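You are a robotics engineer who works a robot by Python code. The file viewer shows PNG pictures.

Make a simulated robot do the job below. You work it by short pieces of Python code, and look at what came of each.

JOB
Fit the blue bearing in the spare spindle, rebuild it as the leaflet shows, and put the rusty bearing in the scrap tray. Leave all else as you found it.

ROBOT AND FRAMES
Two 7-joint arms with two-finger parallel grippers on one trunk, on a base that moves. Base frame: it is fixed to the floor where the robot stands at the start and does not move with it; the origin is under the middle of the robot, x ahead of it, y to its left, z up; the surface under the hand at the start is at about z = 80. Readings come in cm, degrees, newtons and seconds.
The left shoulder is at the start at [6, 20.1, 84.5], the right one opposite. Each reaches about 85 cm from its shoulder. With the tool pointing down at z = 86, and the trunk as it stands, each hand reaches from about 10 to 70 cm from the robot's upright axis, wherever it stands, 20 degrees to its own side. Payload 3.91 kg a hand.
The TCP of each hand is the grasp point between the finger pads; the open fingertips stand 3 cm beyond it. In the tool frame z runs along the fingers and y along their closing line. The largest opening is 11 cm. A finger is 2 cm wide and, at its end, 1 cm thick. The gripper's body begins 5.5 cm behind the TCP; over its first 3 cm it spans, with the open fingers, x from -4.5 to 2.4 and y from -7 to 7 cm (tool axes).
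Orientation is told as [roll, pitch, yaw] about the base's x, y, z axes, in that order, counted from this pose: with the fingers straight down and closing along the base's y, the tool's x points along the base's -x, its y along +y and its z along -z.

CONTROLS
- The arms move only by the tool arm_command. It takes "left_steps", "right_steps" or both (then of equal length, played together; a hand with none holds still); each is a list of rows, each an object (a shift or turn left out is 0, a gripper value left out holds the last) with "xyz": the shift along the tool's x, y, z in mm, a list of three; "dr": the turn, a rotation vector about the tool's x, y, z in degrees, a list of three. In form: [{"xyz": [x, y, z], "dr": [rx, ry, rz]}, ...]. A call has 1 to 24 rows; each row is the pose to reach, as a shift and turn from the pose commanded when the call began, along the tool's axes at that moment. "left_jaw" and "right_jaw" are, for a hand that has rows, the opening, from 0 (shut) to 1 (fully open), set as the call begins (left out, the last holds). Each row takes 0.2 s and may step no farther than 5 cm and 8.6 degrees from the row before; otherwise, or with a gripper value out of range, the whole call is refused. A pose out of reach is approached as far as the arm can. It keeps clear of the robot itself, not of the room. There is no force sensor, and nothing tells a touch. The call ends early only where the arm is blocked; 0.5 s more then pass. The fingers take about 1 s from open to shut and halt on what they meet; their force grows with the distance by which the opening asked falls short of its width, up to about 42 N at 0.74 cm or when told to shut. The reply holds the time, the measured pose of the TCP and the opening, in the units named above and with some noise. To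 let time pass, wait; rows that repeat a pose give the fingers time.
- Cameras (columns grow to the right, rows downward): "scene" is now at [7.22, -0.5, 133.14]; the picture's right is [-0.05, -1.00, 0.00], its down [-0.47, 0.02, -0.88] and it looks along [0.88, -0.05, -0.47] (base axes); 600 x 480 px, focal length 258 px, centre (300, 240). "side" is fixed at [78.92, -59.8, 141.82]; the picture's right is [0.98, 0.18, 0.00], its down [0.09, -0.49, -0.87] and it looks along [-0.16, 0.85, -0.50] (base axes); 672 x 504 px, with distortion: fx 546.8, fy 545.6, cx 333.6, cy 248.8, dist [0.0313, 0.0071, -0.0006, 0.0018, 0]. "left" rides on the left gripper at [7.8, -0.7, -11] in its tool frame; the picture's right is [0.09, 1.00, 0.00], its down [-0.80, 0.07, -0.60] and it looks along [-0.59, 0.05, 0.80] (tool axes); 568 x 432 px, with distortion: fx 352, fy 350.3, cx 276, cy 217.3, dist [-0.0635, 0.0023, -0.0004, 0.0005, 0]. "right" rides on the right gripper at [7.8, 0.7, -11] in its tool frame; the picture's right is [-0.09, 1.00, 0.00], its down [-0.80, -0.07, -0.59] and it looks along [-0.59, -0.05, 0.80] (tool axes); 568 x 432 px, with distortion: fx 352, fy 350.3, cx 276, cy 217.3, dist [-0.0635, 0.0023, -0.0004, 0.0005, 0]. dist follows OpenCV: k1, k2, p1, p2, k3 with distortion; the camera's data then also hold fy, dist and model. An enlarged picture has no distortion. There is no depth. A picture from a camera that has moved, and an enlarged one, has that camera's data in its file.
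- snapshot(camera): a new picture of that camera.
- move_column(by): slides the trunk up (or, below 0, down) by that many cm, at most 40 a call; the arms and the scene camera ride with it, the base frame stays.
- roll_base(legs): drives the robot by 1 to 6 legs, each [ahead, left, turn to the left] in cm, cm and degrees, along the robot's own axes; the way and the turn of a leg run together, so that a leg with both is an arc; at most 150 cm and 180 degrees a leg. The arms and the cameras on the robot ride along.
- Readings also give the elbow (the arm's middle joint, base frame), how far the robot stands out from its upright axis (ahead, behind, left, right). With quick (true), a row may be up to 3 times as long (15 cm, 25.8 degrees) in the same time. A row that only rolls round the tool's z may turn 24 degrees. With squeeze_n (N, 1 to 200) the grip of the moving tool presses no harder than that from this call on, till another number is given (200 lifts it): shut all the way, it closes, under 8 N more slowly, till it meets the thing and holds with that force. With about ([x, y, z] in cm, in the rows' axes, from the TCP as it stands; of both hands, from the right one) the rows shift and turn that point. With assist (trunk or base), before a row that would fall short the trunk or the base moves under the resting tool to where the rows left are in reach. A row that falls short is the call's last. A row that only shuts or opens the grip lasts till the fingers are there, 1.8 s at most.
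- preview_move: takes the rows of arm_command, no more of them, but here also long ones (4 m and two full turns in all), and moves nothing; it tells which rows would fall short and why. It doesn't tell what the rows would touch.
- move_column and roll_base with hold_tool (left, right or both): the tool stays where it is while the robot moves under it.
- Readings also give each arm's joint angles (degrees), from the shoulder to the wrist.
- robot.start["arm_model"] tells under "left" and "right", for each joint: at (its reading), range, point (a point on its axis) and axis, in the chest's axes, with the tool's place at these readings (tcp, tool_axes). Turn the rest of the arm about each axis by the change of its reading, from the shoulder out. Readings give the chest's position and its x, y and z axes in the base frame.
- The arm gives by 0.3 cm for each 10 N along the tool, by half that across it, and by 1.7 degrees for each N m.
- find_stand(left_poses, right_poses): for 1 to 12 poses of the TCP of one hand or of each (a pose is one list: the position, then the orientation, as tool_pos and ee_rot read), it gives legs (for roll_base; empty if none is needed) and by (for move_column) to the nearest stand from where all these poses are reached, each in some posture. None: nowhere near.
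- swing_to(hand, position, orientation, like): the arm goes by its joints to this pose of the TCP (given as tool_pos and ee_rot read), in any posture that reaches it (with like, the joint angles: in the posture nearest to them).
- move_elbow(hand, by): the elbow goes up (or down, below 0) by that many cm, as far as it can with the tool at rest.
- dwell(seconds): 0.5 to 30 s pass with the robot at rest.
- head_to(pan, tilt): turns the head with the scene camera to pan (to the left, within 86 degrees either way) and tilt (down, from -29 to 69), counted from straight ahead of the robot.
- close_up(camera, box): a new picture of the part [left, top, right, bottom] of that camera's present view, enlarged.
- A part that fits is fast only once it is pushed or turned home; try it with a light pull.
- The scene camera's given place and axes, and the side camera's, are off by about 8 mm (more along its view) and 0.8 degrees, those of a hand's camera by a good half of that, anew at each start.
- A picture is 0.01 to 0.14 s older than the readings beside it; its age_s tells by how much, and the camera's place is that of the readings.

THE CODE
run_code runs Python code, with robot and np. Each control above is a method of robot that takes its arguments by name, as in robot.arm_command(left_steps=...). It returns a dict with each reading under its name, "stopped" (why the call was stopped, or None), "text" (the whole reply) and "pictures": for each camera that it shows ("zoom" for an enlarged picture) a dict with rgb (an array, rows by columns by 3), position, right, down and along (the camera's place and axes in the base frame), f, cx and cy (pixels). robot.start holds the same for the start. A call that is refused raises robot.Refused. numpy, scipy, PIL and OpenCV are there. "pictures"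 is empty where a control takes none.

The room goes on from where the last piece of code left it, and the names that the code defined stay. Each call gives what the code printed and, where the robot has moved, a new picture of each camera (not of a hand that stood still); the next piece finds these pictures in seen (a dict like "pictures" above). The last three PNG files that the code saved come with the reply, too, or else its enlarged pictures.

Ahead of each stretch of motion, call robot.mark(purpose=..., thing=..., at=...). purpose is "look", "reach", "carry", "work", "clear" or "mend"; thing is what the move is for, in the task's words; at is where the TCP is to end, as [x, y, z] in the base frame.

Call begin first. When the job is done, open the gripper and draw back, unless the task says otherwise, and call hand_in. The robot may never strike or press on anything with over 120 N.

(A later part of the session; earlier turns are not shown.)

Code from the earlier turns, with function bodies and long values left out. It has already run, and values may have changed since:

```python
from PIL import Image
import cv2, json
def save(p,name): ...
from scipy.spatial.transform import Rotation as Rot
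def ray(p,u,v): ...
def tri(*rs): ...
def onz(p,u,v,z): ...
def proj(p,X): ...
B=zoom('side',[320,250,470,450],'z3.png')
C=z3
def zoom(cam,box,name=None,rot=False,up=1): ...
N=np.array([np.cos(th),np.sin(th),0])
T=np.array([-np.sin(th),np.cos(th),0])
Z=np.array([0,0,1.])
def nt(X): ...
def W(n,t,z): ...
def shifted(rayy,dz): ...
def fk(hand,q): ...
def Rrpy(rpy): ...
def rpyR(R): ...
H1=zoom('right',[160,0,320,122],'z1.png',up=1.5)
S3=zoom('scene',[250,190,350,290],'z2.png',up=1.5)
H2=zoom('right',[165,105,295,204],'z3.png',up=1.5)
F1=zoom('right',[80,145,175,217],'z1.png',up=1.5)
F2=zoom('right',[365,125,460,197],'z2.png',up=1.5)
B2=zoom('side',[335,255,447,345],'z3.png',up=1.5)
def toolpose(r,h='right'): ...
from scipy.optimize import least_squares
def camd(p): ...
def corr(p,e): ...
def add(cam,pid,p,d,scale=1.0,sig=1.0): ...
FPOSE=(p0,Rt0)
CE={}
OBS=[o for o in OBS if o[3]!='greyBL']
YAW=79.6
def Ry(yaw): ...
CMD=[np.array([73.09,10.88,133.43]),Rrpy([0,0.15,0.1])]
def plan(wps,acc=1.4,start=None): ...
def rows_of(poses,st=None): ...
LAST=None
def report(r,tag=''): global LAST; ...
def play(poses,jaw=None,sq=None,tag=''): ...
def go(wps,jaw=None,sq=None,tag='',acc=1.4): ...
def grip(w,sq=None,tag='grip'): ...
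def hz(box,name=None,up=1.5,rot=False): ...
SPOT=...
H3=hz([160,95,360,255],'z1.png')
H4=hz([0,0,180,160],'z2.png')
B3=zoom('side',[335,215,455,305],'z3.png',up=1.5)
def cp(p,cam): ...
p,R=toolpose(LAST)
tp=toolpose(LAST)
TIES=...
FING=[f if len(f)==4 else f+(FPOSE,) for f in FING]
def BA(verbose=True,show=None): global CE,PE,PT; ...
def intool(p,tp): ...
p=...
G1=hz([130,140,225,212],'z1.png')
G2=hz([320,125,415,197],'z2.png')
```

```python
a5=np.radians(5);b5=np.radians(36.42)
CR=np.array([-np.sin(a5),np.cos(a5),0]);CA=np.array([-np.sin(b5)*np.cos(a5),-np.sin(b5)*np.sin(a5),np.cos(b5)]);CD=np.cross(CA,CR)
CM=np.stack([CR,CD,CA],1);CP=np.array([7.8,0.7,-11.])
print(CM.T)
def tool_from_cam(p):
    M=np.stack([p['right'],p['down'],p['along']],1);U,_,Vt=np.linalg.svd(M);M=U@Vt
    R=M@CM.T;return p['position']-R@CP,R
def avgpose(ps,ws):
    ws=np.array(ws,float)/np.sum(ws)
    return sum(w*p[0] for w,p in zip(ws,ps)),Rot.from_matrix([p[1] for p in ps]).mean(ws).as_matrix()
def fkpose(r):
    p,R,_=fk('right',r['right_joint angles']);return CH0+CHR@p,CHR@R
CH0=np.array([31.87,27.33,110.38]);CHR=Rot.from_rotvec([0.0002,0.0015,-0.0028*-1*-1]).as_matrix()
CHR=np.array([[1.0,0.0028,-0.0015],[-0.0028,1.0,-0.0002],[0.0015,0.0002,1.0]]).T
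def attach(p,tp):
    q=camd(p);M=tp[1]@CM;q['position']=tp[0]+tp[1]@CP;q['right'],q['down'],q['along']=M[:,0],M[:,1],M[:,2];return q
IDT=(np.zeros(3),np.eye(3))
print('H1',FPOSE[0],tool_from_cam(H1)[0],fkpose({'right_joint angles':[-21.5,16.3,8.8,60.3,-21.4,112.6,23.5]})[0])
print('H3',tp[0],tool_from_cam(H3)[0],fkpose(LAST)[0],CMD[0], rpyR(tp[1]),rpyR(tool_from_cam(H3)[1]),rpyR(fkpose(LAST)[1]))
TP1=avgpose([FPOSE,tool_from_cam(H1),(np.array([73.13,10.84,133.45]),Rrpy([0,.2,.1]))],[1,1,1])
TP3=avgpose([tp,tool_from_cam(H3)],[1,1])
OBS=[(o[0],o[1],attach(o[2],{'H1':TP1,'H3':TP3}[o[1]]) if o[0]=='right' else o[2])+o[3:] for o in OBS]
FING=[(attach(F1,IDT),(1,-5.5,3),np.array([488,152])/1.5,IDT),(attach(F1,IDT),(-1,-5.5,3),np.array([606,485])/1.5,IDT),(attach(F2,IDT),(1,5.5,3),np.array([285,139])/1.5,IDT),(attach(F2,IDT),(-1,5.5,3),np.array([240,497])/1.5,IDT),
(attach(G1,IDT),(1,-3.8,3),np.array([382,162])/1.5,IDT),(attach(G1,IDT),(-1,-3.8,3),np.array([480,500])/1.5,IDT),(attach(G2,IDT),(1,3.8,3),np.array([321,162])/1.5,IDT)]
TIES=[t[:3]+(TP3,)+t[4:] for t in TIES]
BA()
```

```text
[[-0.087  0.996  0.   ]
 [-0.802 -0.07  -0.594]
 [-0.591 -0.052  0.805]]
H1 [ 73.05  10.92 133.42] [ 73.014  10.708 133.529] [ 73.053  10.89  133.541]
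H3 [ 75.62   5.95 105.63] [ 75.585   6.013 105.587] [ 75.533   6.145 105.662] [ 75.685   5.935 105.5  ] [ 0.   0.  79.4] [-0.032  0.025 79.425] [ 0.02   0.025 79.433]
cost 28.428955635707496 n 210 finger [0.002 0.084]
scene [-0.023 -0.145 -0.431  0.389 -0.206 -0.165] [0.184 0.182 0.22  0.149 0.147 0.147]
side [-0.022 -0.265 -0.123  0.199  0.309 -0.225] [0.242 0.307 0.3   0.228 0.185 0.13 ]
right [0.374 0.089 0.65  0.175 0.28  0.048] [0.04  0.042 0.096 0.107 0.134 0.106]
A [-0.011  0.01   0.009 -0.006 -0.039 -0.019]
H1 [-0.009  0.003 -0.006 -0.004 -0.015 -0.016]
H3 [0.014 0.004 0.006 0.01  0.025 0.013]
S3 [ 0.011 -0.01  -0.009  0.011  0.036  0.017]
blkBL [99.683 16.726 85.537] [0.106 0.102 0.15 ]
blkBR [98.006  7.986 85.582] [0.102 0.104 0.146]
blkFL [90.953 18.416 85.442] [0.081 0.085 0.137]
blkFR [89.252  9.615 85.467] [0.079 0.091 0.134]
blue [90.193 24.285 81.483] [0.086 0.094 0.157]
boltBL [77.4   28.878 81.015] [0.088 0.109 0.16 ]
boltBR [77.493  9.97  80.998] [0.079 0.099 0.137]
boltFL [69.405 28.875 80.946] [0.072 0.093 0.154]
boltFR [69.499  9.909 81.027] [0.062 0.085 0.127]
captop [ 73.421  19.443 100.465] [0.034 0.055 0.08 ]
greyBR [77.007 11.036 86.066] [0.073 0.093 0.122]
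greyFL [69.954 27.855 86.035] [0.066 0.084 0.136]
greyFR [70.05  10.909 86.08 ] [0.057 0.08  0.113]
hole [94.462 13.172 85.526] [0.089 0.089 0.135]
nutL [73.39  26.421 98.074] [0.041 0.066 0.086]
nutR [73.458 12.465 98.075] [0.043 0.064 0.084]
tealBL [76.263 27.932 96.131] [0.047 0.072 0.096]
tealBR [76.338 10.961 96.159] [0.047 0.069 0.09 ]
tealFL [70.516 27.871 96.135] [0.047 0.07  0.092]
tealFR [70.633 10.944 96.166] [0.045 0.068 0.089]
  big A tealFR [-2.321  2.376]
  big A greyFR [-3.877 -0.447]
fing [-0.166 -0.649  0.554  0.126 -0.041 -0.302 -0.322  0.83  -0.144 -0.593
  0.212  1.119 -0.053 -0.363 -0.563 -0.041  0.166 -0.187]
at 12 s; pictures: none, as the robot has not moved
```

```python
C0=np.array([73.47,19.44])
go([(W(*C0,99.9),YAW,1.8)],tag='down')
grip(0,sq=28)
robot.mark(purpose='work',thing='black cap',at=list(W(*C0,101.1)))
go([(W(*C0,101.1),YAW,0.4)],tag='pull')
B4=zoom('side',[335,240,455,330],'z1.png',up=1.5)
H=hz([160,95,360,255],'z2.png')
```

```text
down[5] t=13.8 stop=None cmd_nt=[73.47 19.44 99.9 ] err_nt=[ 0.11 -0.02  0.15] erot=[ 0.   0.1 -0.2] yaw=79.4 w=7.61 q=[3.0, 25.5, 7.9, 105.7, -29.3, 54.3, -56.7] chest=[31.87, 27.35, 110.36]
grip[1] t=15.5 stop=None cmd_nt=[73.47 19.44 99.9 ] err_nt=[ 0.06 -0.07  0.09] erot=[-0.1  0.2 -0.1] yaw=79.5 w=5.73 q=[3.0, 25.7, 7.9, 105.5, -29.3, 54.5, -56.8] chest=[31.87, 27.35, 110.36]
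pull[4] t=16.6 stop=None cmd_nt=[ 73.47  19.44 101.1 ] err_nt=[ 0.11 -0.09  0.14] erot=[-0.2  0.2 -0.1] yaw=79.5 w=5.73 q=[2.6, 24.5, 8.3, 104.8, -28.6, 56.5, -57.1] chest=[31.87, 27.35, 110.36]
at 17 s; pictures: scene, right, side, z1.png, z2.png
```

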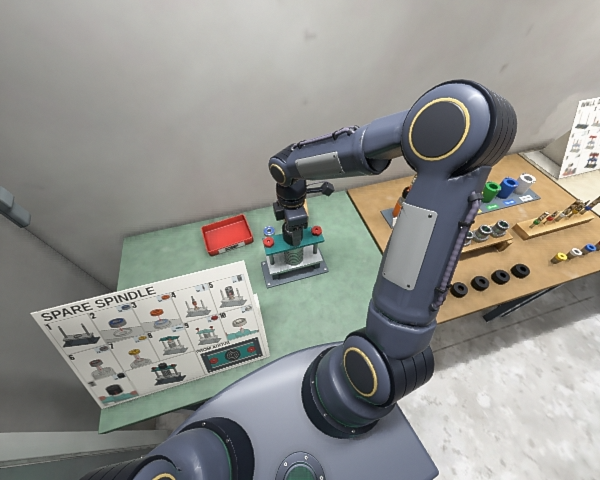

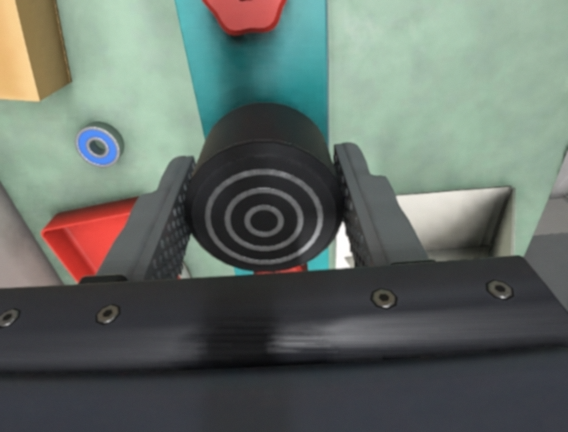

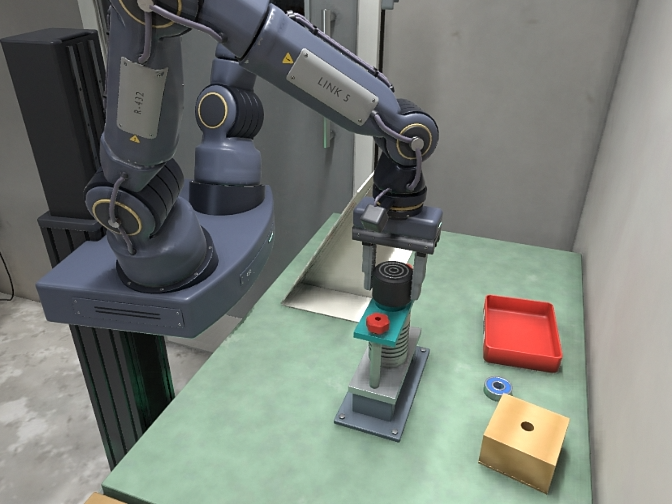

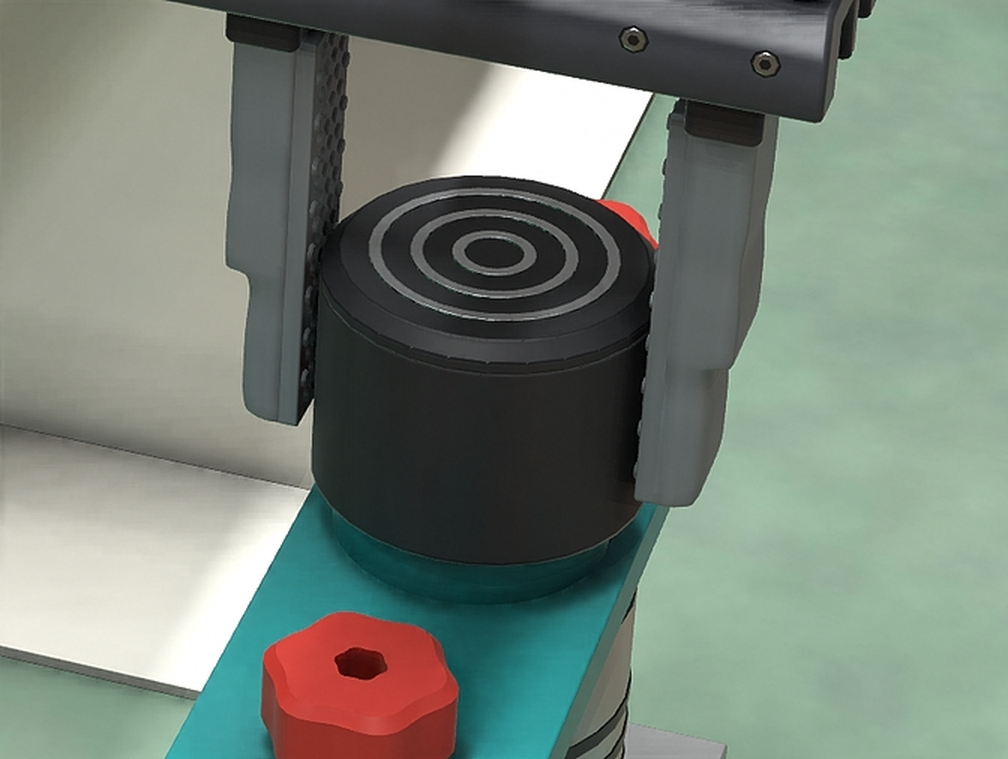

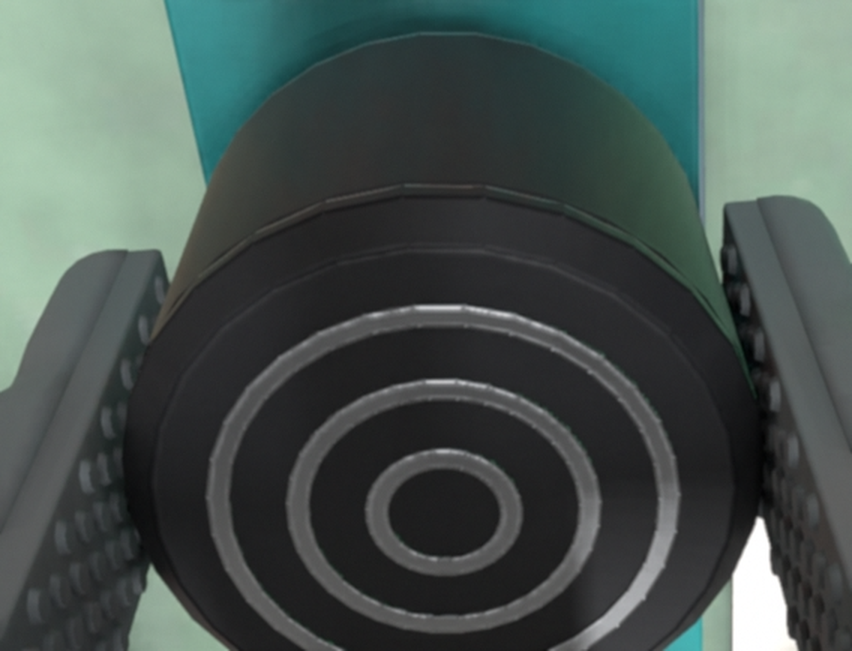

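```python
OFF=np.array([0,0,0.12])
def curpose(): return (CMD[0]+OFF,CMD[1])
def hc(p,tp=None): return corr(attach(p,tp or curpose()),CE['right'])
def sc(p): return corr(camd(p),CE['side'])
def scn(p): return corr(camd(p),CE['scene'])
def U(u,v,s=1.5): return ((u+.5)/s-.5,(v+.5)/s-.5)
X,e=tri(ray(hc(H),*U(444,512)),ray(sc(B4),*U(494,254)));print('cap top',nt(X),e)
print('blkFR bot',nt(tri(ray(hc(H2,TP1),*U(159,148)),ray(sc(C),230,421),ray(scn(S3),*U(511,261)))[0]))
print('blkFL bot',nt(tri(ray(hc(H2,TP1),*U(457,229)),ray(hc(H4,TP3),*U(446,289)))[0]))
print('base FR bot',nt(tri(ray(sc(B),181,440),ray(scn(S3),*U(657,591)))[0]))
```

```text
cap top [ 73.464  19.75  101.456] [0.024056107362258376, 0.024056107362256846]
blkFR bot [89.262  9.654 80.065]
blkFL bot [90.973 18.435 80.108]
base FR bot [68.623  8.978 80.057]
at 17 s; pictures: none, as the robot has not moved
```

```python
from scipy.ndimage import map_coordinates,gaussian_filter,gaussian_filter1d
def projn(c,X):
    X=np.atleast_2d(X)-c['position'];d=X@c['along']
    return np.stack([c['f']*(X@c['right'])/d+c['cx'],c['f']*(X@c['down'])/d+c['cy']],1)
def circ(C,r,a): return np.array(C)[None]+r*(np.cos(a)[:,None]*N+np.sin(a)[:,None]*T)
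def edges(img,c,C,r,w=0.12,arcs=((0,360),),pol=0,step=4,ch=None):
    im=img.astype(float)
    a=np.radians(np.concatenate([np.arange(a0,a1,step) for a0,a1 in arcs]))
    rs=np.linspace(r-w,r+w,41);out=[]
    for ai in a:
        P=np.array(C)[None]+rs[:,None]*(np.cos(ai)*N+np.sin(ai)*T)
        uv=projn(c,P)
        if uv.min()<1 or uv[:,0].max()>im.shape[1]-2 or uv[:,1].max()>im.shape[0]-2: continue
        pr=np.stack([map_coordinates(im[...,k],[uv[:,1],uv[:,0]],order=1) for k in range(3)],1)
        L=np.linalg.norm(uv[-1]-uv[0])/40
        g=gaussian_filter1d(pr,max(1,0.9/L),axis=0,order=1,mode='nearest')
        s=np.linalg.norm(g,axis=1) if pol==0 else pol*(g@(np.ones(3) if ch is None else np.array(ch,float)))
        k=int(np.argmax(s))
        if k in(0,40) or s[k]/L<1.0: continue
        dk=0.5*(s[k-1]-s[k+1])/(s[k-1]-2*s[k]+s[k+1]-1e-9)
        out.append(uv[k]+dk*(uv[k+1]-uv[k-1])/2)
    return np.array(out)
def backz(c,uv,z):
    d=c['along'][None]+((uv[:,0]-c['cx'])/c['f'])[:,None]*c['right']+((uv[:,1]-c['cy'])/c['f'])[:,None]*c['down']
    return c['position']+d*((z-c['position'][2])/d[:,2])[:,None]
def fitc(p,c,Cnt,r,w=0.12,arcs=((0,360),),pol=0,free='r',ch=None,it=3,pr=True,tag=''):
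    C=W(*Cnt)
    for i in range(it):
        uv=edges(p['rgb'],c,C,r,w if i==0 else max(0.05,w*0.6**i),arcs,pol,ch=ch)
        def res(x):
            z=x[2] if free=='z' else C[2];rr=x[2] if free=='r' else r
            P=backz(c,uv,z);return np.hypot(P[:,0]-x[0],P[:,1]-x[1])-rr
        x0=[C[0],C[1]]+([r] if free=='r' else [C[2]] if free=='z' else [])
        s=least_squares(res,x0,loss='cauchy',f_scale=0.012)
        C=np.array([s.x[0],s.x[1],s.x[2] if free=='z' else C[2]])
        if free=='r': r=s.x[2]
    if pr: print(tag,'circle',nt(C),'r',round(r,3),'n',len(uv),'mad',round(float(np.median(np.abs(s.fun))),4))
    return nt(C),r
def overlay(p,c,circles,name,up=1.5,pts=()):
    im=cv2.resize(p['rgb'],None,fx=up,fy=up,interpolation=cv2.INTER_CUBIC).copy()
    for k,(Cnt,r) in enumerate(circles):
        uv=(projn(c,circ(W(*Cnt),r,np.radians(np.arange(0,360,6))))+.5)*up-.5
        for u,v in uv: cv2.circle(im,(int(round(u)),int(round(v))),1,[(0,255,0),(255,0,255),(255,255,0),(0,255,255)][k%4],-1)
    for X in pts:
        u,v=(projn(c,W(*X))[0]+.5)*up-.5;cv2.drawMarker(im,(int(round(u)),int(round(v))),(0,255,0),cv2.MARKER_CROSS,12,1)
    Image.fromarray(im).save(name)
c3=hc(H3,TP3)
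for r0 in (2.0,1.35): 
    a,rr=fitc(H3,c3,(73.42,19.44,100.465),r0,w=.12,pol=-1)
    fitc(H,hc(H),(73.46,19.6,101.66),rr,w=.12,pol=-1,free='z')
    fitc(H,hc(H),(73.46,19.6,101.66),rr,w=.12,pol=-1,free='r')
    fitc(B4,sc(B4),(73.46,19.5,101.66),rr,w=.12,pol=-1,free='r')
    fitc(B3,sc(B3),(73.42,19.44,100.465),rr,w=.12,pol=-1,free='r')
```

```text
circle [ 73.451  19.439 100.465] r 2.092 n 90 mad 0.0043
 circle [ 73.465  19.575 101.738] r 2.092 n 69 mad 0.0063
 circle [ 73.472  19.632 101.66 ] r 2.108 n 69 mad 0.0062
 circle [ 73.509  19.448 101.66 ] r 2.09 n 90 mad 0.0066
 circle [ 73.411  19.491 100.465] r 2.088 n 90 mad 0.0064
 circle [ 73.45   19.437 100.465] r 1.392 n 90 mad 0.0038
 circle [ 73.455  19.537 101.802] r 1.392 n 90 mad 0.0044
 circle [ 73.47   19.643 101.66 ] r 1.412 n 90 mad 0.0045
 circle [ 73.509  19.449 101.66 ] r 1.396 n 90 mad 0.0051
 circle [ 73.413  19.49  100.465] r 1.393 n 90 mad 0.0055
at 17 s; pictures: none, as the robot has not moved
```

```python
GR={}  # grasp records
GR['cap']=dict(pick=np.array([*C0,99.9]),w=5.73)
ZT=80.1
s=SPOT['cap'];zf=83.83
robot.mark(purpose='carry',thing='black cap',at=list(W(*s,zf)))
go([(W(*C0,107),YAW,2.0,2.5),(W(*s,104),YAW,4.5,11),(W(*s,zf+0.8),YAW,4.0,0),(W(*s,zf),YAW,0.5)],tag='set cap')
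GR['cap']['park']=np.array([*s,zf])
H=hz([160,60,360,255],'z1.png')
B4=zoom('scene',[320,220,420,300],'z2.png',up=1.5)
B5=zoom('side',[335,255,447,345],'z3.png',up=1.5)
```

```text
set cap[17] t=20.5 stop=None cmd_nt=[61.   -5.   83.83] err_nt=[-0.03 -0.07  0.11] erot=[-0.2  0.2 -0.1] yaw=79.5 w=5.73 q=[36.2, 29.9, -14.5, 121.4, -23.9, 15.8, -104.9] chest=[31.88, 27.06, 110.42]
at 20 s; pictures: scene, right, side, z1.png, z2.png, z3.png
```

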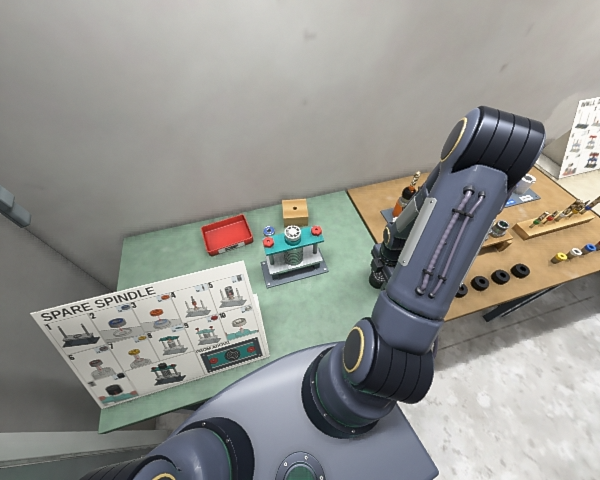

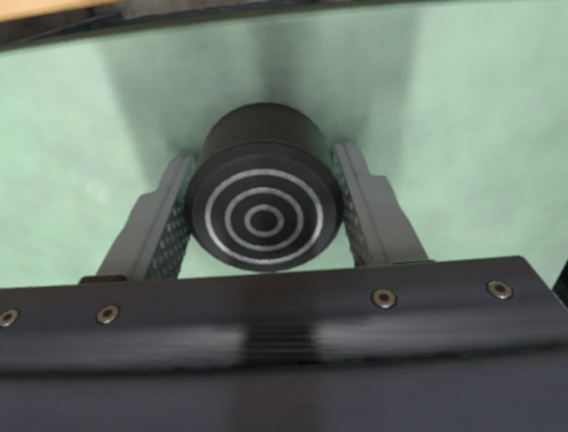

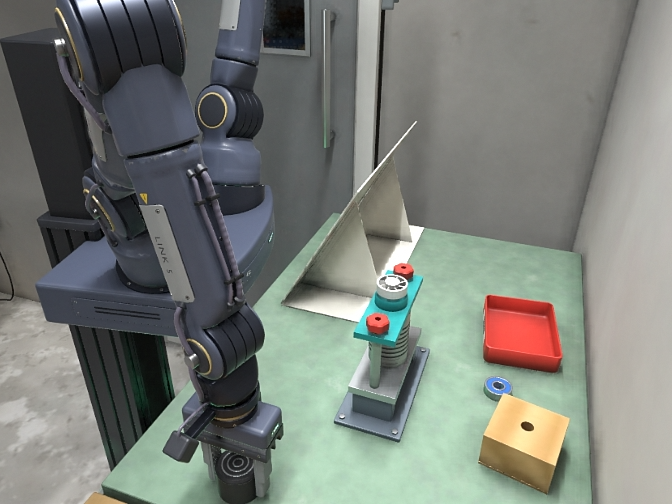

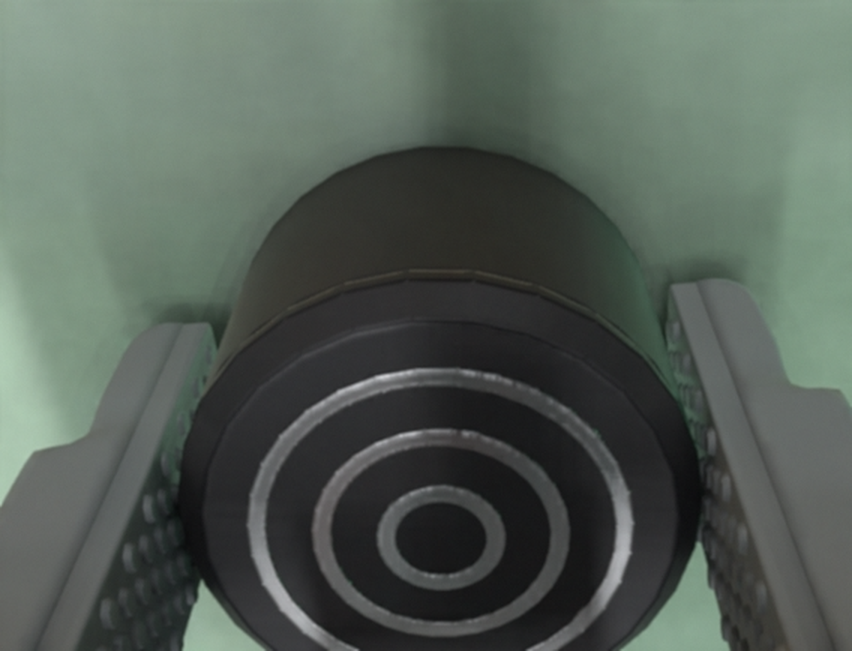

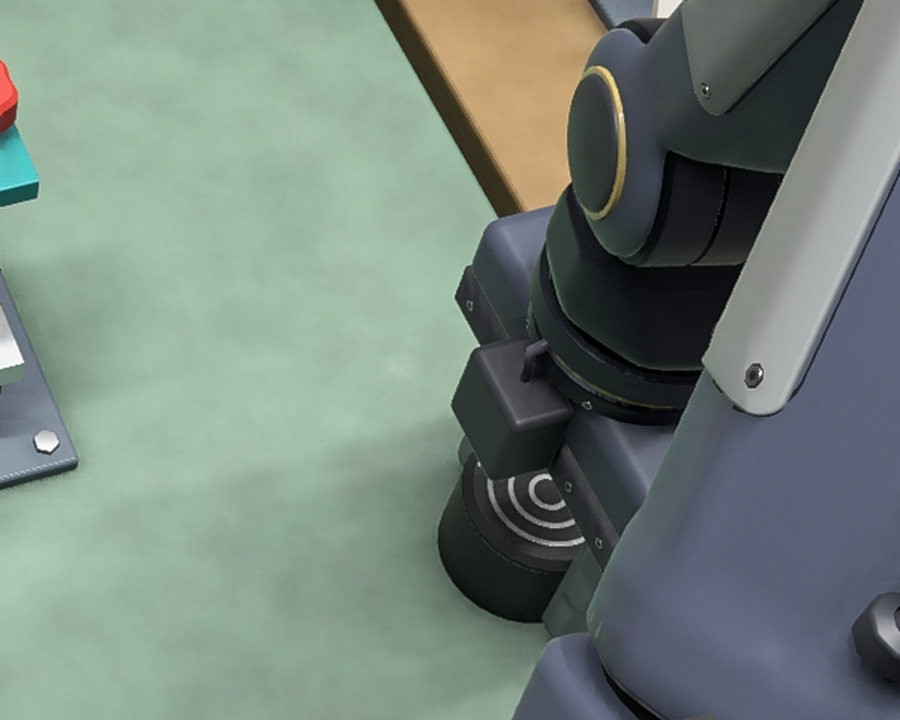

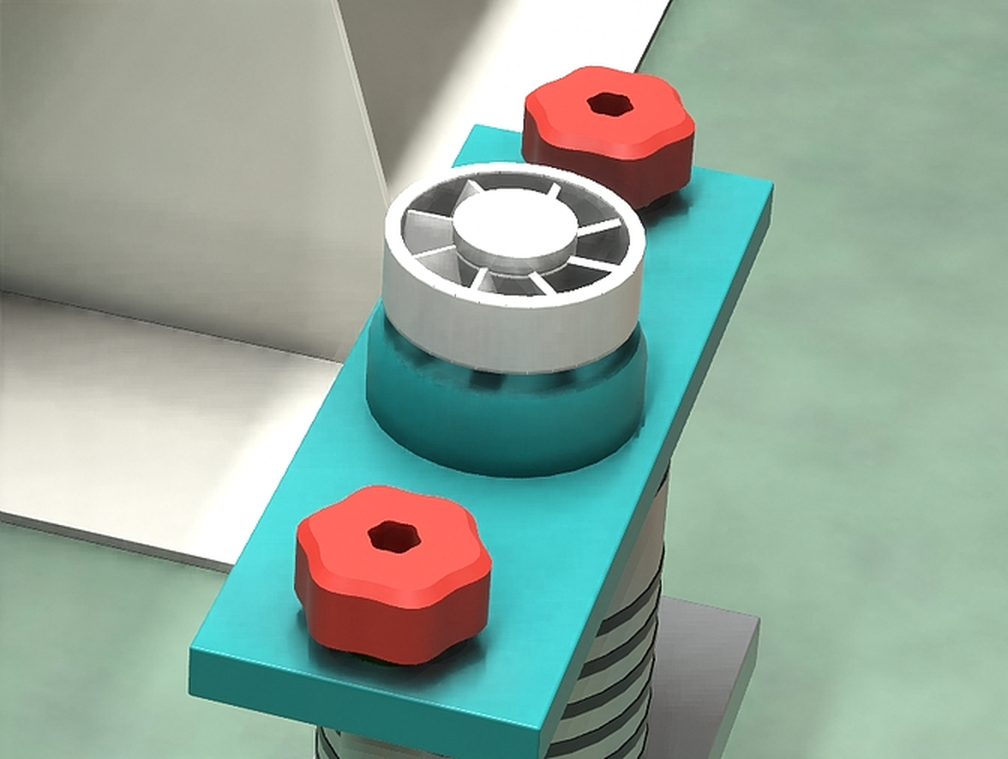

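```python
AXS=np.array([73.41,19.49])  # spindle axis as the side camera sees it
def fitrz(p,c,ax,z,r,w=0.12,arcs=((0,360),),pol=0,fixr=False,ch=None,tag=''):
    for i in range(3):
        uv=edges(p['rgb'],c,W(*ax,z),r,w if i==0 else max(0.05,w*0.6**i),arcs,pol,ch=ch)
        C=W(*ax,0)
        def res(x):
            P=backz(c,uv,x[0]);return np.hypot(P[:,0]-C[0],P[:,1]-C[1])-(r if fixr else x[1])
        s=least_squares(res,[z] if fixr else [z,r],loss='cauchy',f_scale=0.012);z=s.x[0]
        if not fixr: r=s.x[1]
    print(tag,'z',round(z,3),'r',round(r,3),'n',len(uv),'mad',round(float(np.median(np.abs(s.fun))),4));return z,r
def zon(c,uv,ax,dt=0):
    # height at which the ray passes the vertical line at ax shifted by dt along t
    o,d=ray(c,*uv);k=(ax[1]+dt-o@T)/(d@T);return nt(o+k*d)
c=sc(B5)
print('hub',zon(c,U(515,222),AXS))
print('rim near top',zon(c,U(500,306),AXS,-2.15),'rim far top',zon(c,U(528,163),AXS,2.15),'near bottom',zon(c,U(500,373),AXS,-2.15))
print('boss near bottom',zon(c,U(490,475),AXS,-2.35),'boss near top',zon(c,U(490,394),AXS,-2.35))
print('left/right',zon(c,U(385,235),AXS),zon(c,U(646,238),AXS),zon(c,U(366,393),AXS),zon(c,U(646,400),AXS))
ax=(73.44,12.5)
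print('nut top',zon(c,U(393,536),ax),'near top edge',zon(c,U(407,608),ax,-1.55),'near bottom',zon(c,U(405,665),ax,-1.55),zon(c,U(295,540),ax),zon(c,U(491,560),ax))
```

```text
hub [73.404 19.49  99.701]
rim near top [73.754 17.34  99.437] rim far top [73.057 21.64  99.531] near bottom [73.833 17.34  98.113]
boss near bottom [73.831 17.14  96.158] boss near top [73.735 17.14  97.794]
left/right [71.154 19.49  98.906] [75.653 19.49  99.912] [70.965 19.49  95.564] [75.895 19.49  96.673]
nut top [73.43  12.5   98.031] near top edge [74.125 10.95  97.92 ] near bottom [74.147 10.95  96.81 ] [71.822 12.5   97.516] [75.036 12.5   97.998]
at 20 s; pictures: none, as the robot has not moved
```

```python
robot.mark(purpose='clear',thing='black cap',at=list(W(*s,90)))
grip(7.0,tag='open')
H=hz([160,60,360,255])
fitc(H,hc(H),(61,-4.9,84.42),2.092,w=.15,pol=-1,free='z',tag='cap after release')
C0=np.array([73.42,19.48]);zg=101.1
robot.mark(purpose='reach',thing='fan',at=list(W(*C0,zg)))
go([(W(*s,104.5),YAW,4.5,11),(W(*C0,106.5),YAW,4.5,3.5),(W(*C0,zg),YAW,1.5)],tag='at fan')
H=hz([170,80,360,225],'z1.png')
B5=zoom('side',[335,245,447,335],'z2.png',up=1.5)
fitc(H,hc(H),(73.43,19.48,99.48),2.2,w=.15,pol=-1,tag='fan rim')
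```

```text
open[1] t=21.2 stop=None cmd_nt=[61.   -5.   83.83] err_nt=[-0.05 -0.07  0.13] erot=[-0.2  0.3 -0.1] yaw=79.5 w=7.03 q=[36.2, 29.9, -14.5, 121.3, -23.9, 15.9, -105.0] chest=[31.88, 27.06, 110.42]
cap after release circle [60.985 -4.858 84.297] r 2.092 n 72 mad 0.0068
at fan[15] t=24.6 stop=None cmd_nt=[ 73.42  19.48 101.1 ] err_nt=[-0.1  -0.08  0.08] erot=[ 0.2 -0.   0. ] yaw=79.6 w=7.03 q=[3.2, 24.2, 9.0, 105.4, -28.8, 56.0, -56.8] chest=[31.9, 27.15, 110.46]
fan rim circle [73.484 19.536 99.48 ] r 2.222 n 74 mad 0.0065
at 25 s; pictures: scene, right, side, z1.png, z2.png
```

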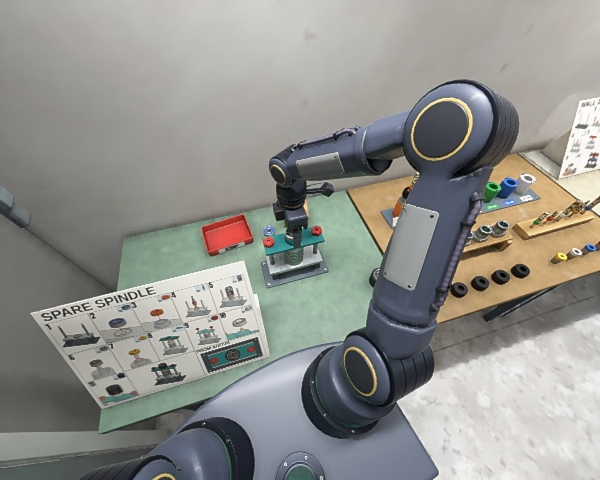

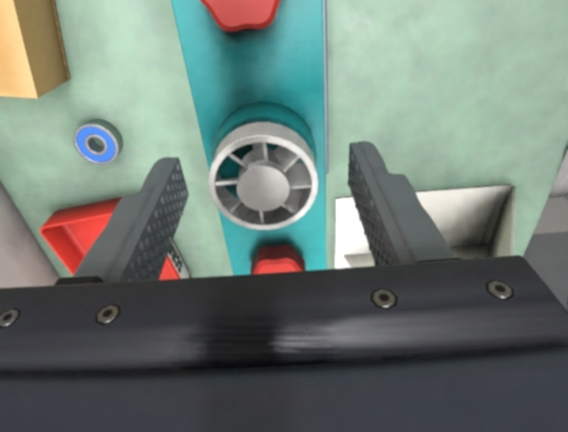

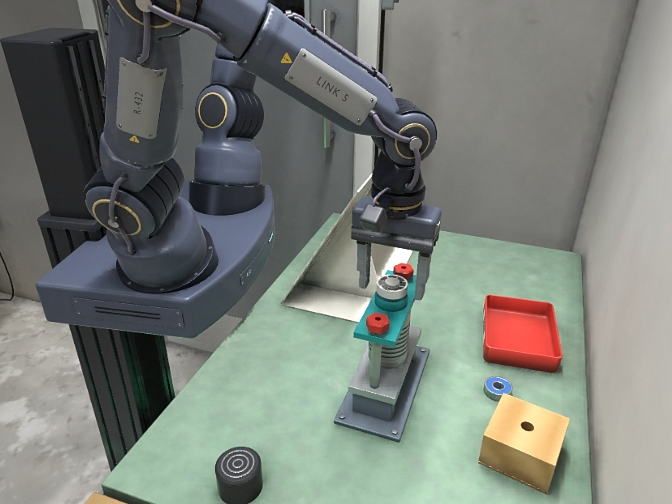

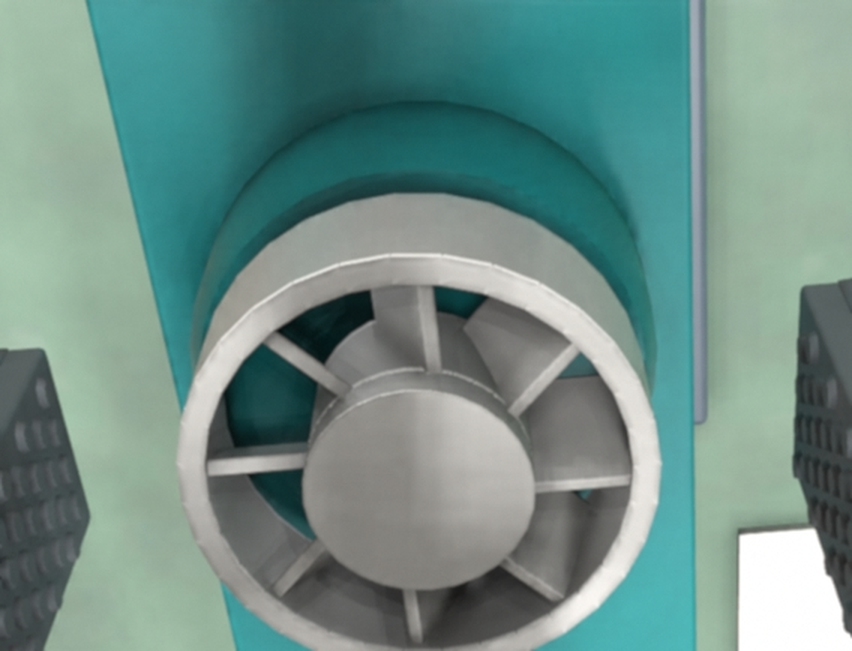

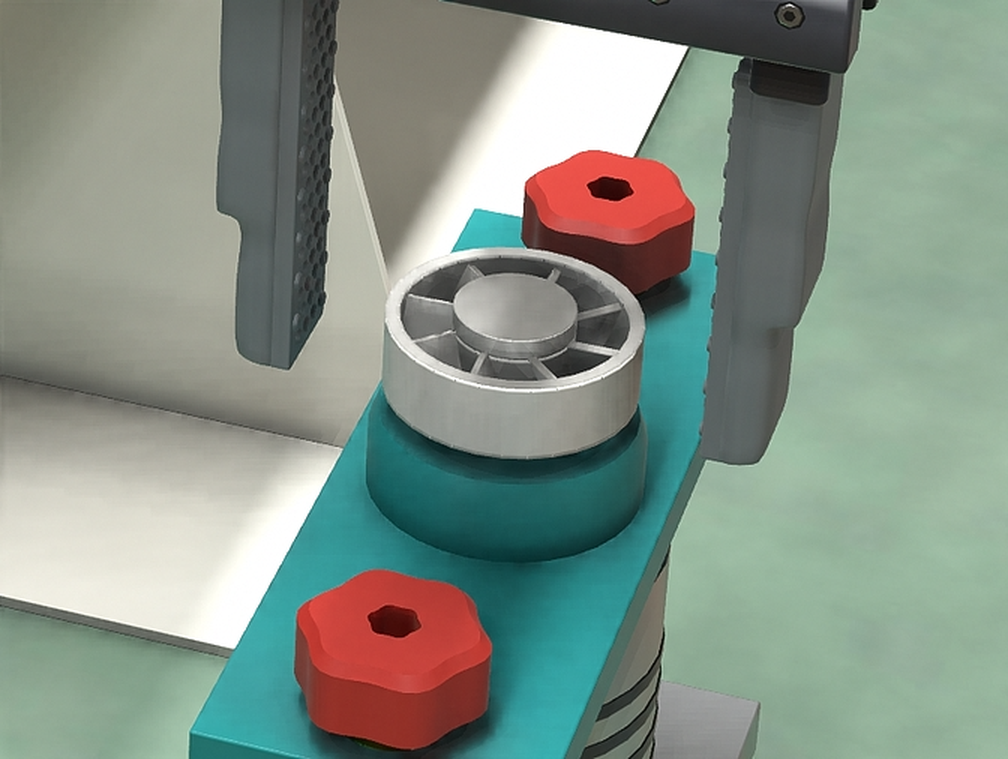

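```python
c=sc(B5);print(zon(c,U(289,369),(0,18.42)),zon(c,U(701,458),(0,18.42)))
GR['cap']['park_rest']=83.66
ZT=79.95
grip(0,sq=28)
H0=hz([170,80,360,240]);fitc(H0,hc(H0),(73.43,19.53,99.48),2.222,w=.15,pol=-1,free='z',tag='fan gripped')
robot.mark(purpose='work',thing='fan',at=list(W(*C0,zg+2.2)))
go([(W(*C0,zg+2.2),YAW,0.5)],tag='pull')
H=hz([170,80,360,240],'z1.png')
B5=zoom('side',[335,235,447,325],'z2.png',up=1.5)
fitc(H,hc(H),(73.43,19.53,99.48+2.2),2.222,w=.15,pol=-1,free='z',tag='fan lifted')
```

```text
[69.798 18.42  98.231] [76.983 18.42  98.196]
grip[1] t=26.3 stop=None cmd_nt=[ 73.42  19.48 101.1 ] err_nt=[-0.08 -0.02  0.13] erot=[-0.2  0.2 -0.1] yaw=79.5 w=4.31 q=[3.0, 24.4, 9.0, 105.1, -28.9, 56.4, -56.6] chest=[31.89, 27.14, 110.46]
fan gripped circle [73.418 19.555 99.512] r 2.222 n 90 mad 0.0075
pull[5] t=27.6 stop=None cmd_nt=[ 73.42  19.48 103.3 ] err_nt=[ 0.09 -0.03  0.2 ] erot=[-0.2  0.2 -0. ] yaw=79.6 w=4.31 q=[2.6, 22.2, 9.8, 103.5, -27.5, 60.1, -57.8] chest=[31.89, 27.15, 110.46]
fan lifted circle [ 73.415  19.552 101.717] r 2.222 n 90 mad 0.0092
at 28 s; pictures: scene, right, side, z1.png, z2.png
```

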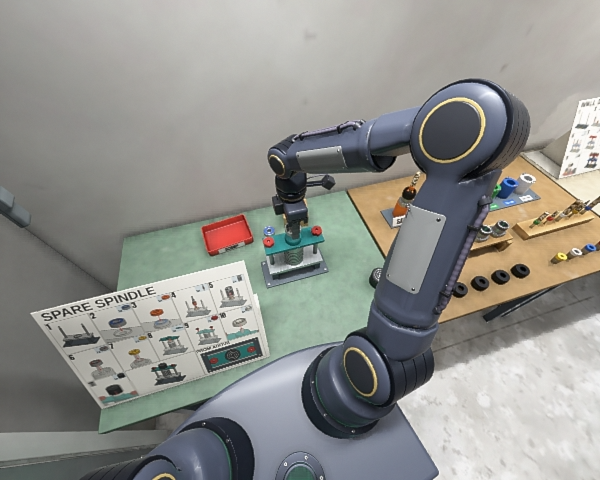

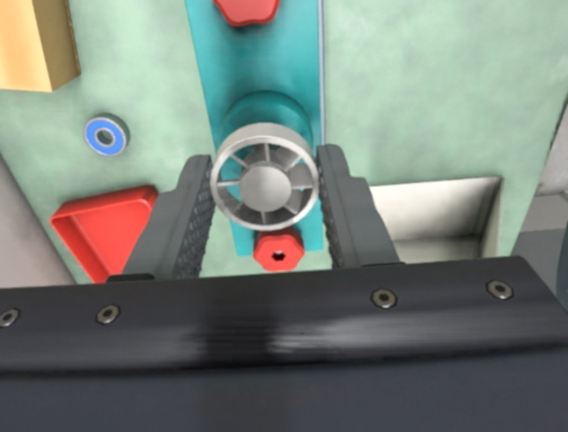

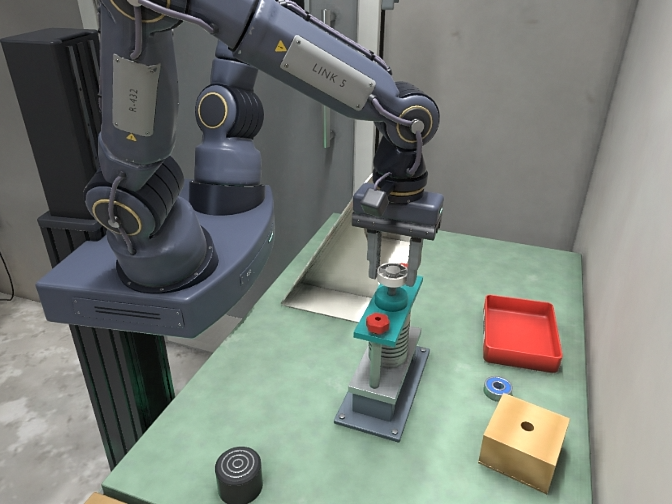

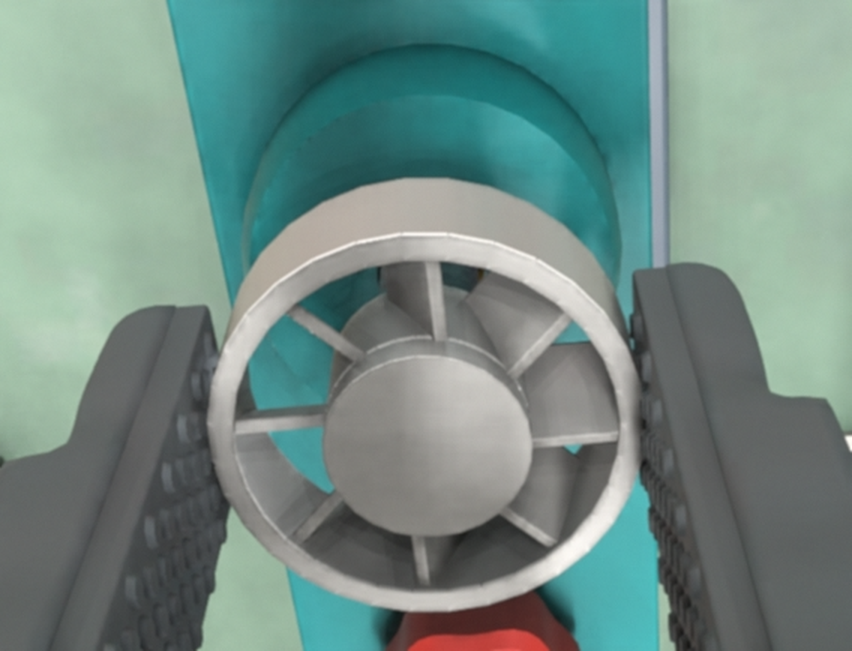

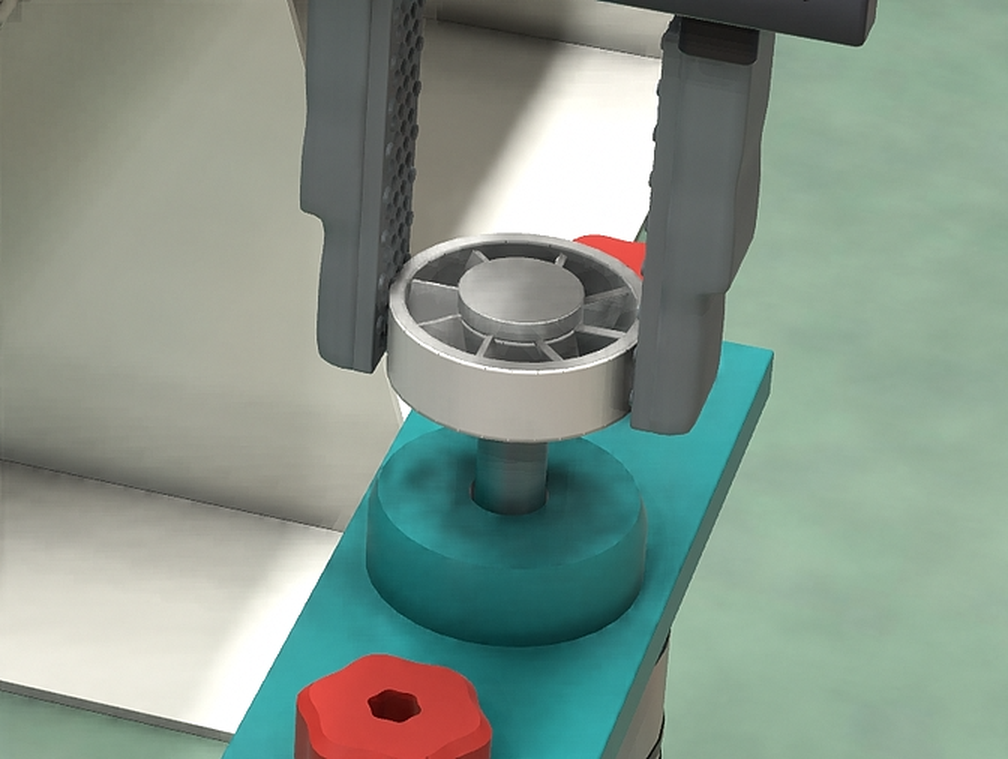

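```python
GR['fan']=dict(pick=np.array([*C0,zg]),w=4.31)
def topview(p,c,ax,z,half=2.5,res=0.01):
    g=np.arange(-half,half,res)
    # image right = -t, image up = +n
    nn,tt=np.meshgrid(ax[0]-g,ax[1]-g,indexing='ij')
    P=nn[...,None]*N+tt[...,None]*T+z*Z
    uv=projn(c,P.reshape(-1,3)).reshape(*nn.shape,2).astype(np.float32)
    return cv2.remap(p['rgb'],uv[...,0],uv[...,1],cv2.INTER_CUBIC)
def mark_tv(im,rs=(),half=2.5,res=0.01):
    im=im.copy();c0=int(round(half/res))
    cv2.drawMarker(im,(c0,c0),(0,255,0),cv2.MARKER_CROSS,30,1)
    for r in rs: cv2.circle(im,(c0,c0),int(round(r/res)),(0,255,0),1)
    return im
NR=np.array([73.46,12.46]);NL=np.array([73.39,26.43])
def lobes(p,c,ax,z,arcs=((0,360),),r0=1.47):
    uv=edges(p['rgb'],c,W(*ax,z),r0,0.28,arcs,pol=-1,step=3,ch=[1,0,0])
    P=backz(c,uv,z);n_=P@N;t_=P@T
    best=None
    for ph in range(0,60,10):
        def res(x):
            a=np.arctan2(t_-x[1],n_-x[0]);return np.hypot(n_-x[0],t_-x[1])-x[2]-abs(x[3])*np.cos(6*(a-np.radians(x[4])))
        s=least_squares(res,[ax[0],ax[1],r0,0.1,ph],loss='cauchy',f_scale=0.03)
        if best is None or s.cost<best.cost: best=s
    x=best.x;print('nut centre',x[:2],'r',x[2:4],'lobe angle (nt)',round(x[4]%60,1),'mad',np.median(np.abs(best.fun)).round(3),len(uv));return x
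cH1=hc(H1,TP1)
lobes(H1,cH1,NR,98.0);lobes(H1,cH1,NL,98.0);lobes(H3,hc(H3,TP3),NL,98.0);lobes(B2,sc(B2),NR,98.0)
ims=[mark_tv(topview(H1,cH1,NR,98.05),[1.65]),mark_tv(topview(H1,cH1,NL,98.05),[1.65])]
ims2=[mark_tv(topview(B2,sc(B2),NR,98.05),[1.65]),mark_tv(topview(H3,hc(H3,TP3),NL,98.05),[1.65])]
Image.fromarray(np.vstack([np.hstack(ims),np.hstack(ims2)])).save('z1.png')
```

```text
nut centre [73.435 12.489] r [ 1.513 -0.09 ] lobe angle (nt) 0.2 mad 0.007 120
nut centre [73.366 26.439] r [1.514 0.091] lobe angle (nt) 0.0 mad 0.005 120
nut centre [73.421 26.326] r [1.499 0.092] lobe angle (nt) 0.4 mad 0.012 120
nut centre [73.495 12.301] r [ 1.507 -0.085] lobe angle (nt) 0.1 mad 0.012 120
at 28 s; pictures: z1.png
```

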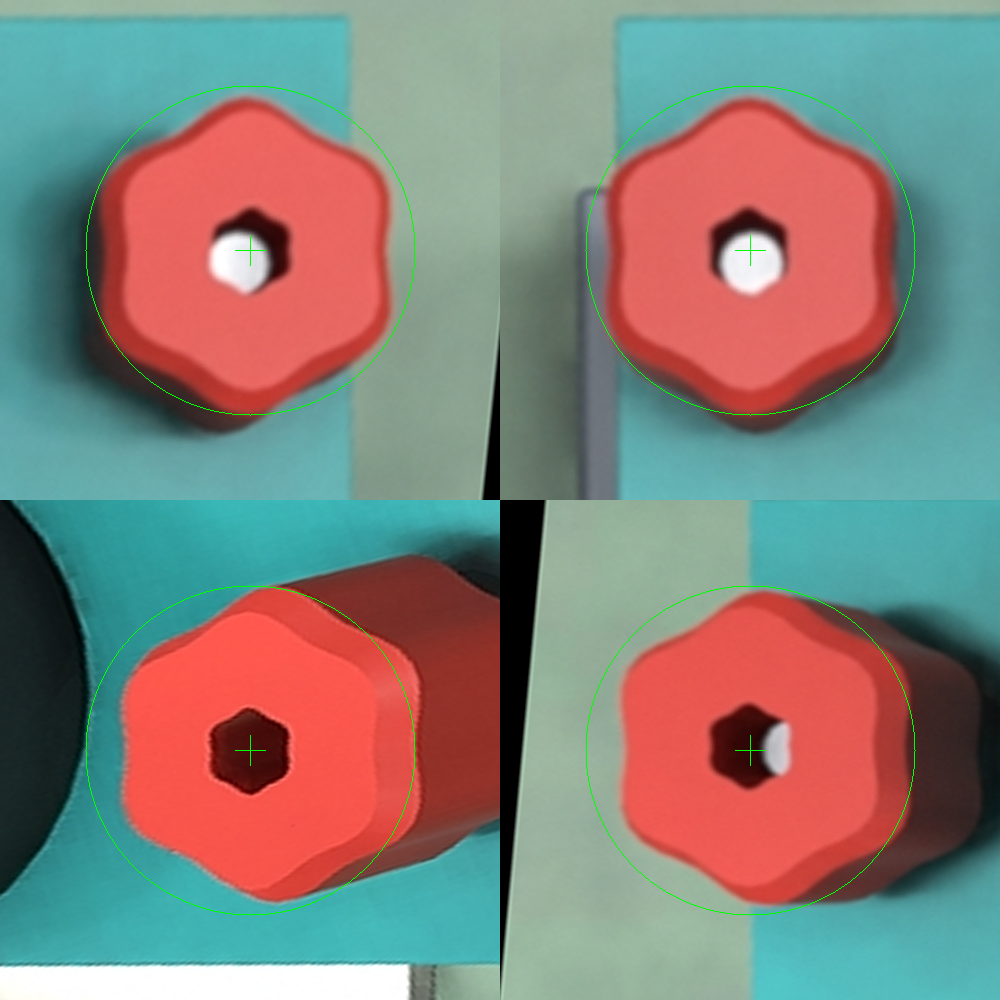

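```python
CY=[79.6]
def plan(wps,acc=1.4,k=0.55):
    Q=[np.append(CMD[0],CY[0]*k)]+[np.append(np.array(w[0],float),w[1]*k) for w in wps]
    V=[w[2] for w in wps];Bl=[0]+[w[3] if len(w)>3 else 0 for w in wps];Bl[-1]=0
    nrm=lambda d: np.maximum(np.linalg.norm(d[...,:3],axis=-1),np.abs(d[...,3]))
    L=[nrm(Q[i+1]-Q[i]) for i in range(len(V))]
    pts=[Q[0]];vs=[V[0]];cur=Q[0]
    for i in range(len(V)):
        if L[i]<1e-6: continue
        d=(Q[i+1]-Q[i])/L[i];b=0
        if i+1<len(V) and L[i+1]>1e-6: b=min(Bl[i+1],nrm(Q[i+1]-cur),L[i+1]*(0.5 if Bl[i+2]>0 else 0.95))
        e=Q[i+1]-d*b
        n=max(1,int(nrm(e-cur)/0.02))
        for j in range(1,n+1): pts.append(cur+(e-cur)*j/n);vs.append(V[i])
        cur=e
        if b>0:
            d2=(Q[i+2]-Q[i+1])/L[i+1];f=Q[i+1]+d2*b;n=max(2,int(2*b/0.05))
            for j in range(1,n+1):
                s=j/n;pts.append((1-s)**2*e+2*s*(1-s)*Q[i+1]+s*s*f);vs.append(min(V[i]*(1-s)+V[i+1]*s,max(1.2,1.1*b)))
            cur=f
    pts=np.array(pts);v=np.array(vs,float);ds=nrm(np.diff(pts,axis=0))
    v[0]=min(v[0],.3);v[-1]=min(v[-1],.2)
    for i in range(1,len(v)): v[i]=min(v[i],np.sqrt(v[i-1]**2+2*acc*ds[i-1]))
    for i in range(len(v)-2,-1,-1): v[i]=min(v[i],np.sqrt(v[i+1]**2+2*acc*ds[i]))
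    t=np.concatenate([[0],np.cumsum(ds/((v[1:]+v[:-1])/2)+1e-9)])
    n=max(1,int(np.ceil(t[-1])))
    out=[]
    for j in range(1,n+1):
        q=np.array([np.interp(t[-1]*j/n,t,pts[:,m]) for m in range(4)]);out.append((q[:3],q[3]/k))
    return out
def rows_y(poses):
    return [{'xyz':[round(float(x),3) for x in (CMD[1].T@(p-CMD[0]))*10],'dr':[0,0,round(float(CY[0]-y),4)]} for p,y in poses]
def play(poses,jaw=None,sq=None,tag=''):
    r=None
    while poses:
        n=len(poses) if len(poses)<=24 else (int(np.ceil(len(poses)/2)) if len(poses)<=48 else 24)
        ch,poses=poses[:n],poses[n:]
        kw={'right_steps':rows_y(ch)}
        if jaw is not None: kw['right_jaw']=float(np.clip(jaw/11,0,1))
        if sq is not None: kw['squeeze_n']=sq
        r=robot.arm_command(**kw)
        CMD[0],CMD[1],CY[0]=ch[-1][0].copy(),Ry(ch[-1][1]),ch[-1][1]
        report(r,tag+f'[{len(ch)}]')
        if r['stopped']:
            print(r['text']);raise RuntimeError('stopped')
        jaw=None;sq=None
    return r
def grip(w,sq=None,tag='grip'): return play([(CMD[0].copy(),CY[0])],w,sq,tag)
def roll(y1,vmax=22,jaw=None,tag='roll',dz=0,sq=None):
    d=y1-CY[0]
    if dz: vmax=min(vmax,8.3)
    n=int(np.ceil(abs(d)/vmax))+1
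    if dz==0 and abs(d)>60: n+=1
    w=np.ones(n)
    if n>=6 and dz==0: w[[0,-1]]=0.3;w[[1,-2]]=0.7
    elif n>=3: w[[0,-1]]=0.5
    s=np.cumsum(w)/w.sum()
    return play([(CMD[0]+np.array([0,0,dz*a]),CY[0]+d*a) for a in s],jaw,sq,tag)
s=SPOT['fan'];zf=82.95
robot.mark(purpose='carry',thing='fan',at=list(W(*s,zf)))
go([(W(*C0,105),YAW,2.0,1.5),(W(*s,104),YAW,4.5,12),(W(*s,zf+0.7),YAW,4.0,0),(W(*s,zf),YAW,0.5)],tag='set fan')
GR['fan']['park']=np.array([*s,zf])
robot.mark(purpose='clear',thing='fan',at=list(W(*s,88)))
grip(5.4,tag='open')
H=hz([170,80,360,240],'z1.png');fitc(H,hc(H),(s[0],s[1]+.07,99.51-zg+zf),2.222,w=.2,pol=-1,free='z',tag='fan released')
print('expected',99.51-zg+zf)
print(len(plan([(W(*s,87),YAW,3,1.5),(W(*s,104),-20,4.6,10),(W(*NR,104.5),-130.4,4.6,3),(W(*NR,99.63),-130.4,1.8)])))
```

```text
set fan[15] t=31.0 stop=None cmd_nt=[72.5  -6.5  82.95] err_nt=[ 0.   -0.16 -0.01] erot=[-0.   0.1  0. ] yaw=79.6 w=4.31 q=[37.4, 39.5, -4.4, 98.8, -24.7, 30.7, -99.8] chest=[31.88, 27.14, 110.38]
open[1] t=31.7 stop=None cmd_nt=[72.5  -6.5  82.95] err_nt=[ 0.   -0.16 -0.01] erot=[-0.   0.1  0. ] yaw=79.6 w=5.39 q=[37.4, 39.6, -4.3, 98.7, -24.6, 30.8, -99.9] chest=[31.88, 27.14, 110.38]
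fan released circle [72.487 -6.416 81.306] r 2.222 n 90 mad 0.005
expected 81.36000000000001
32
at 32 s; pictures: scene, right, side, z1.png
```

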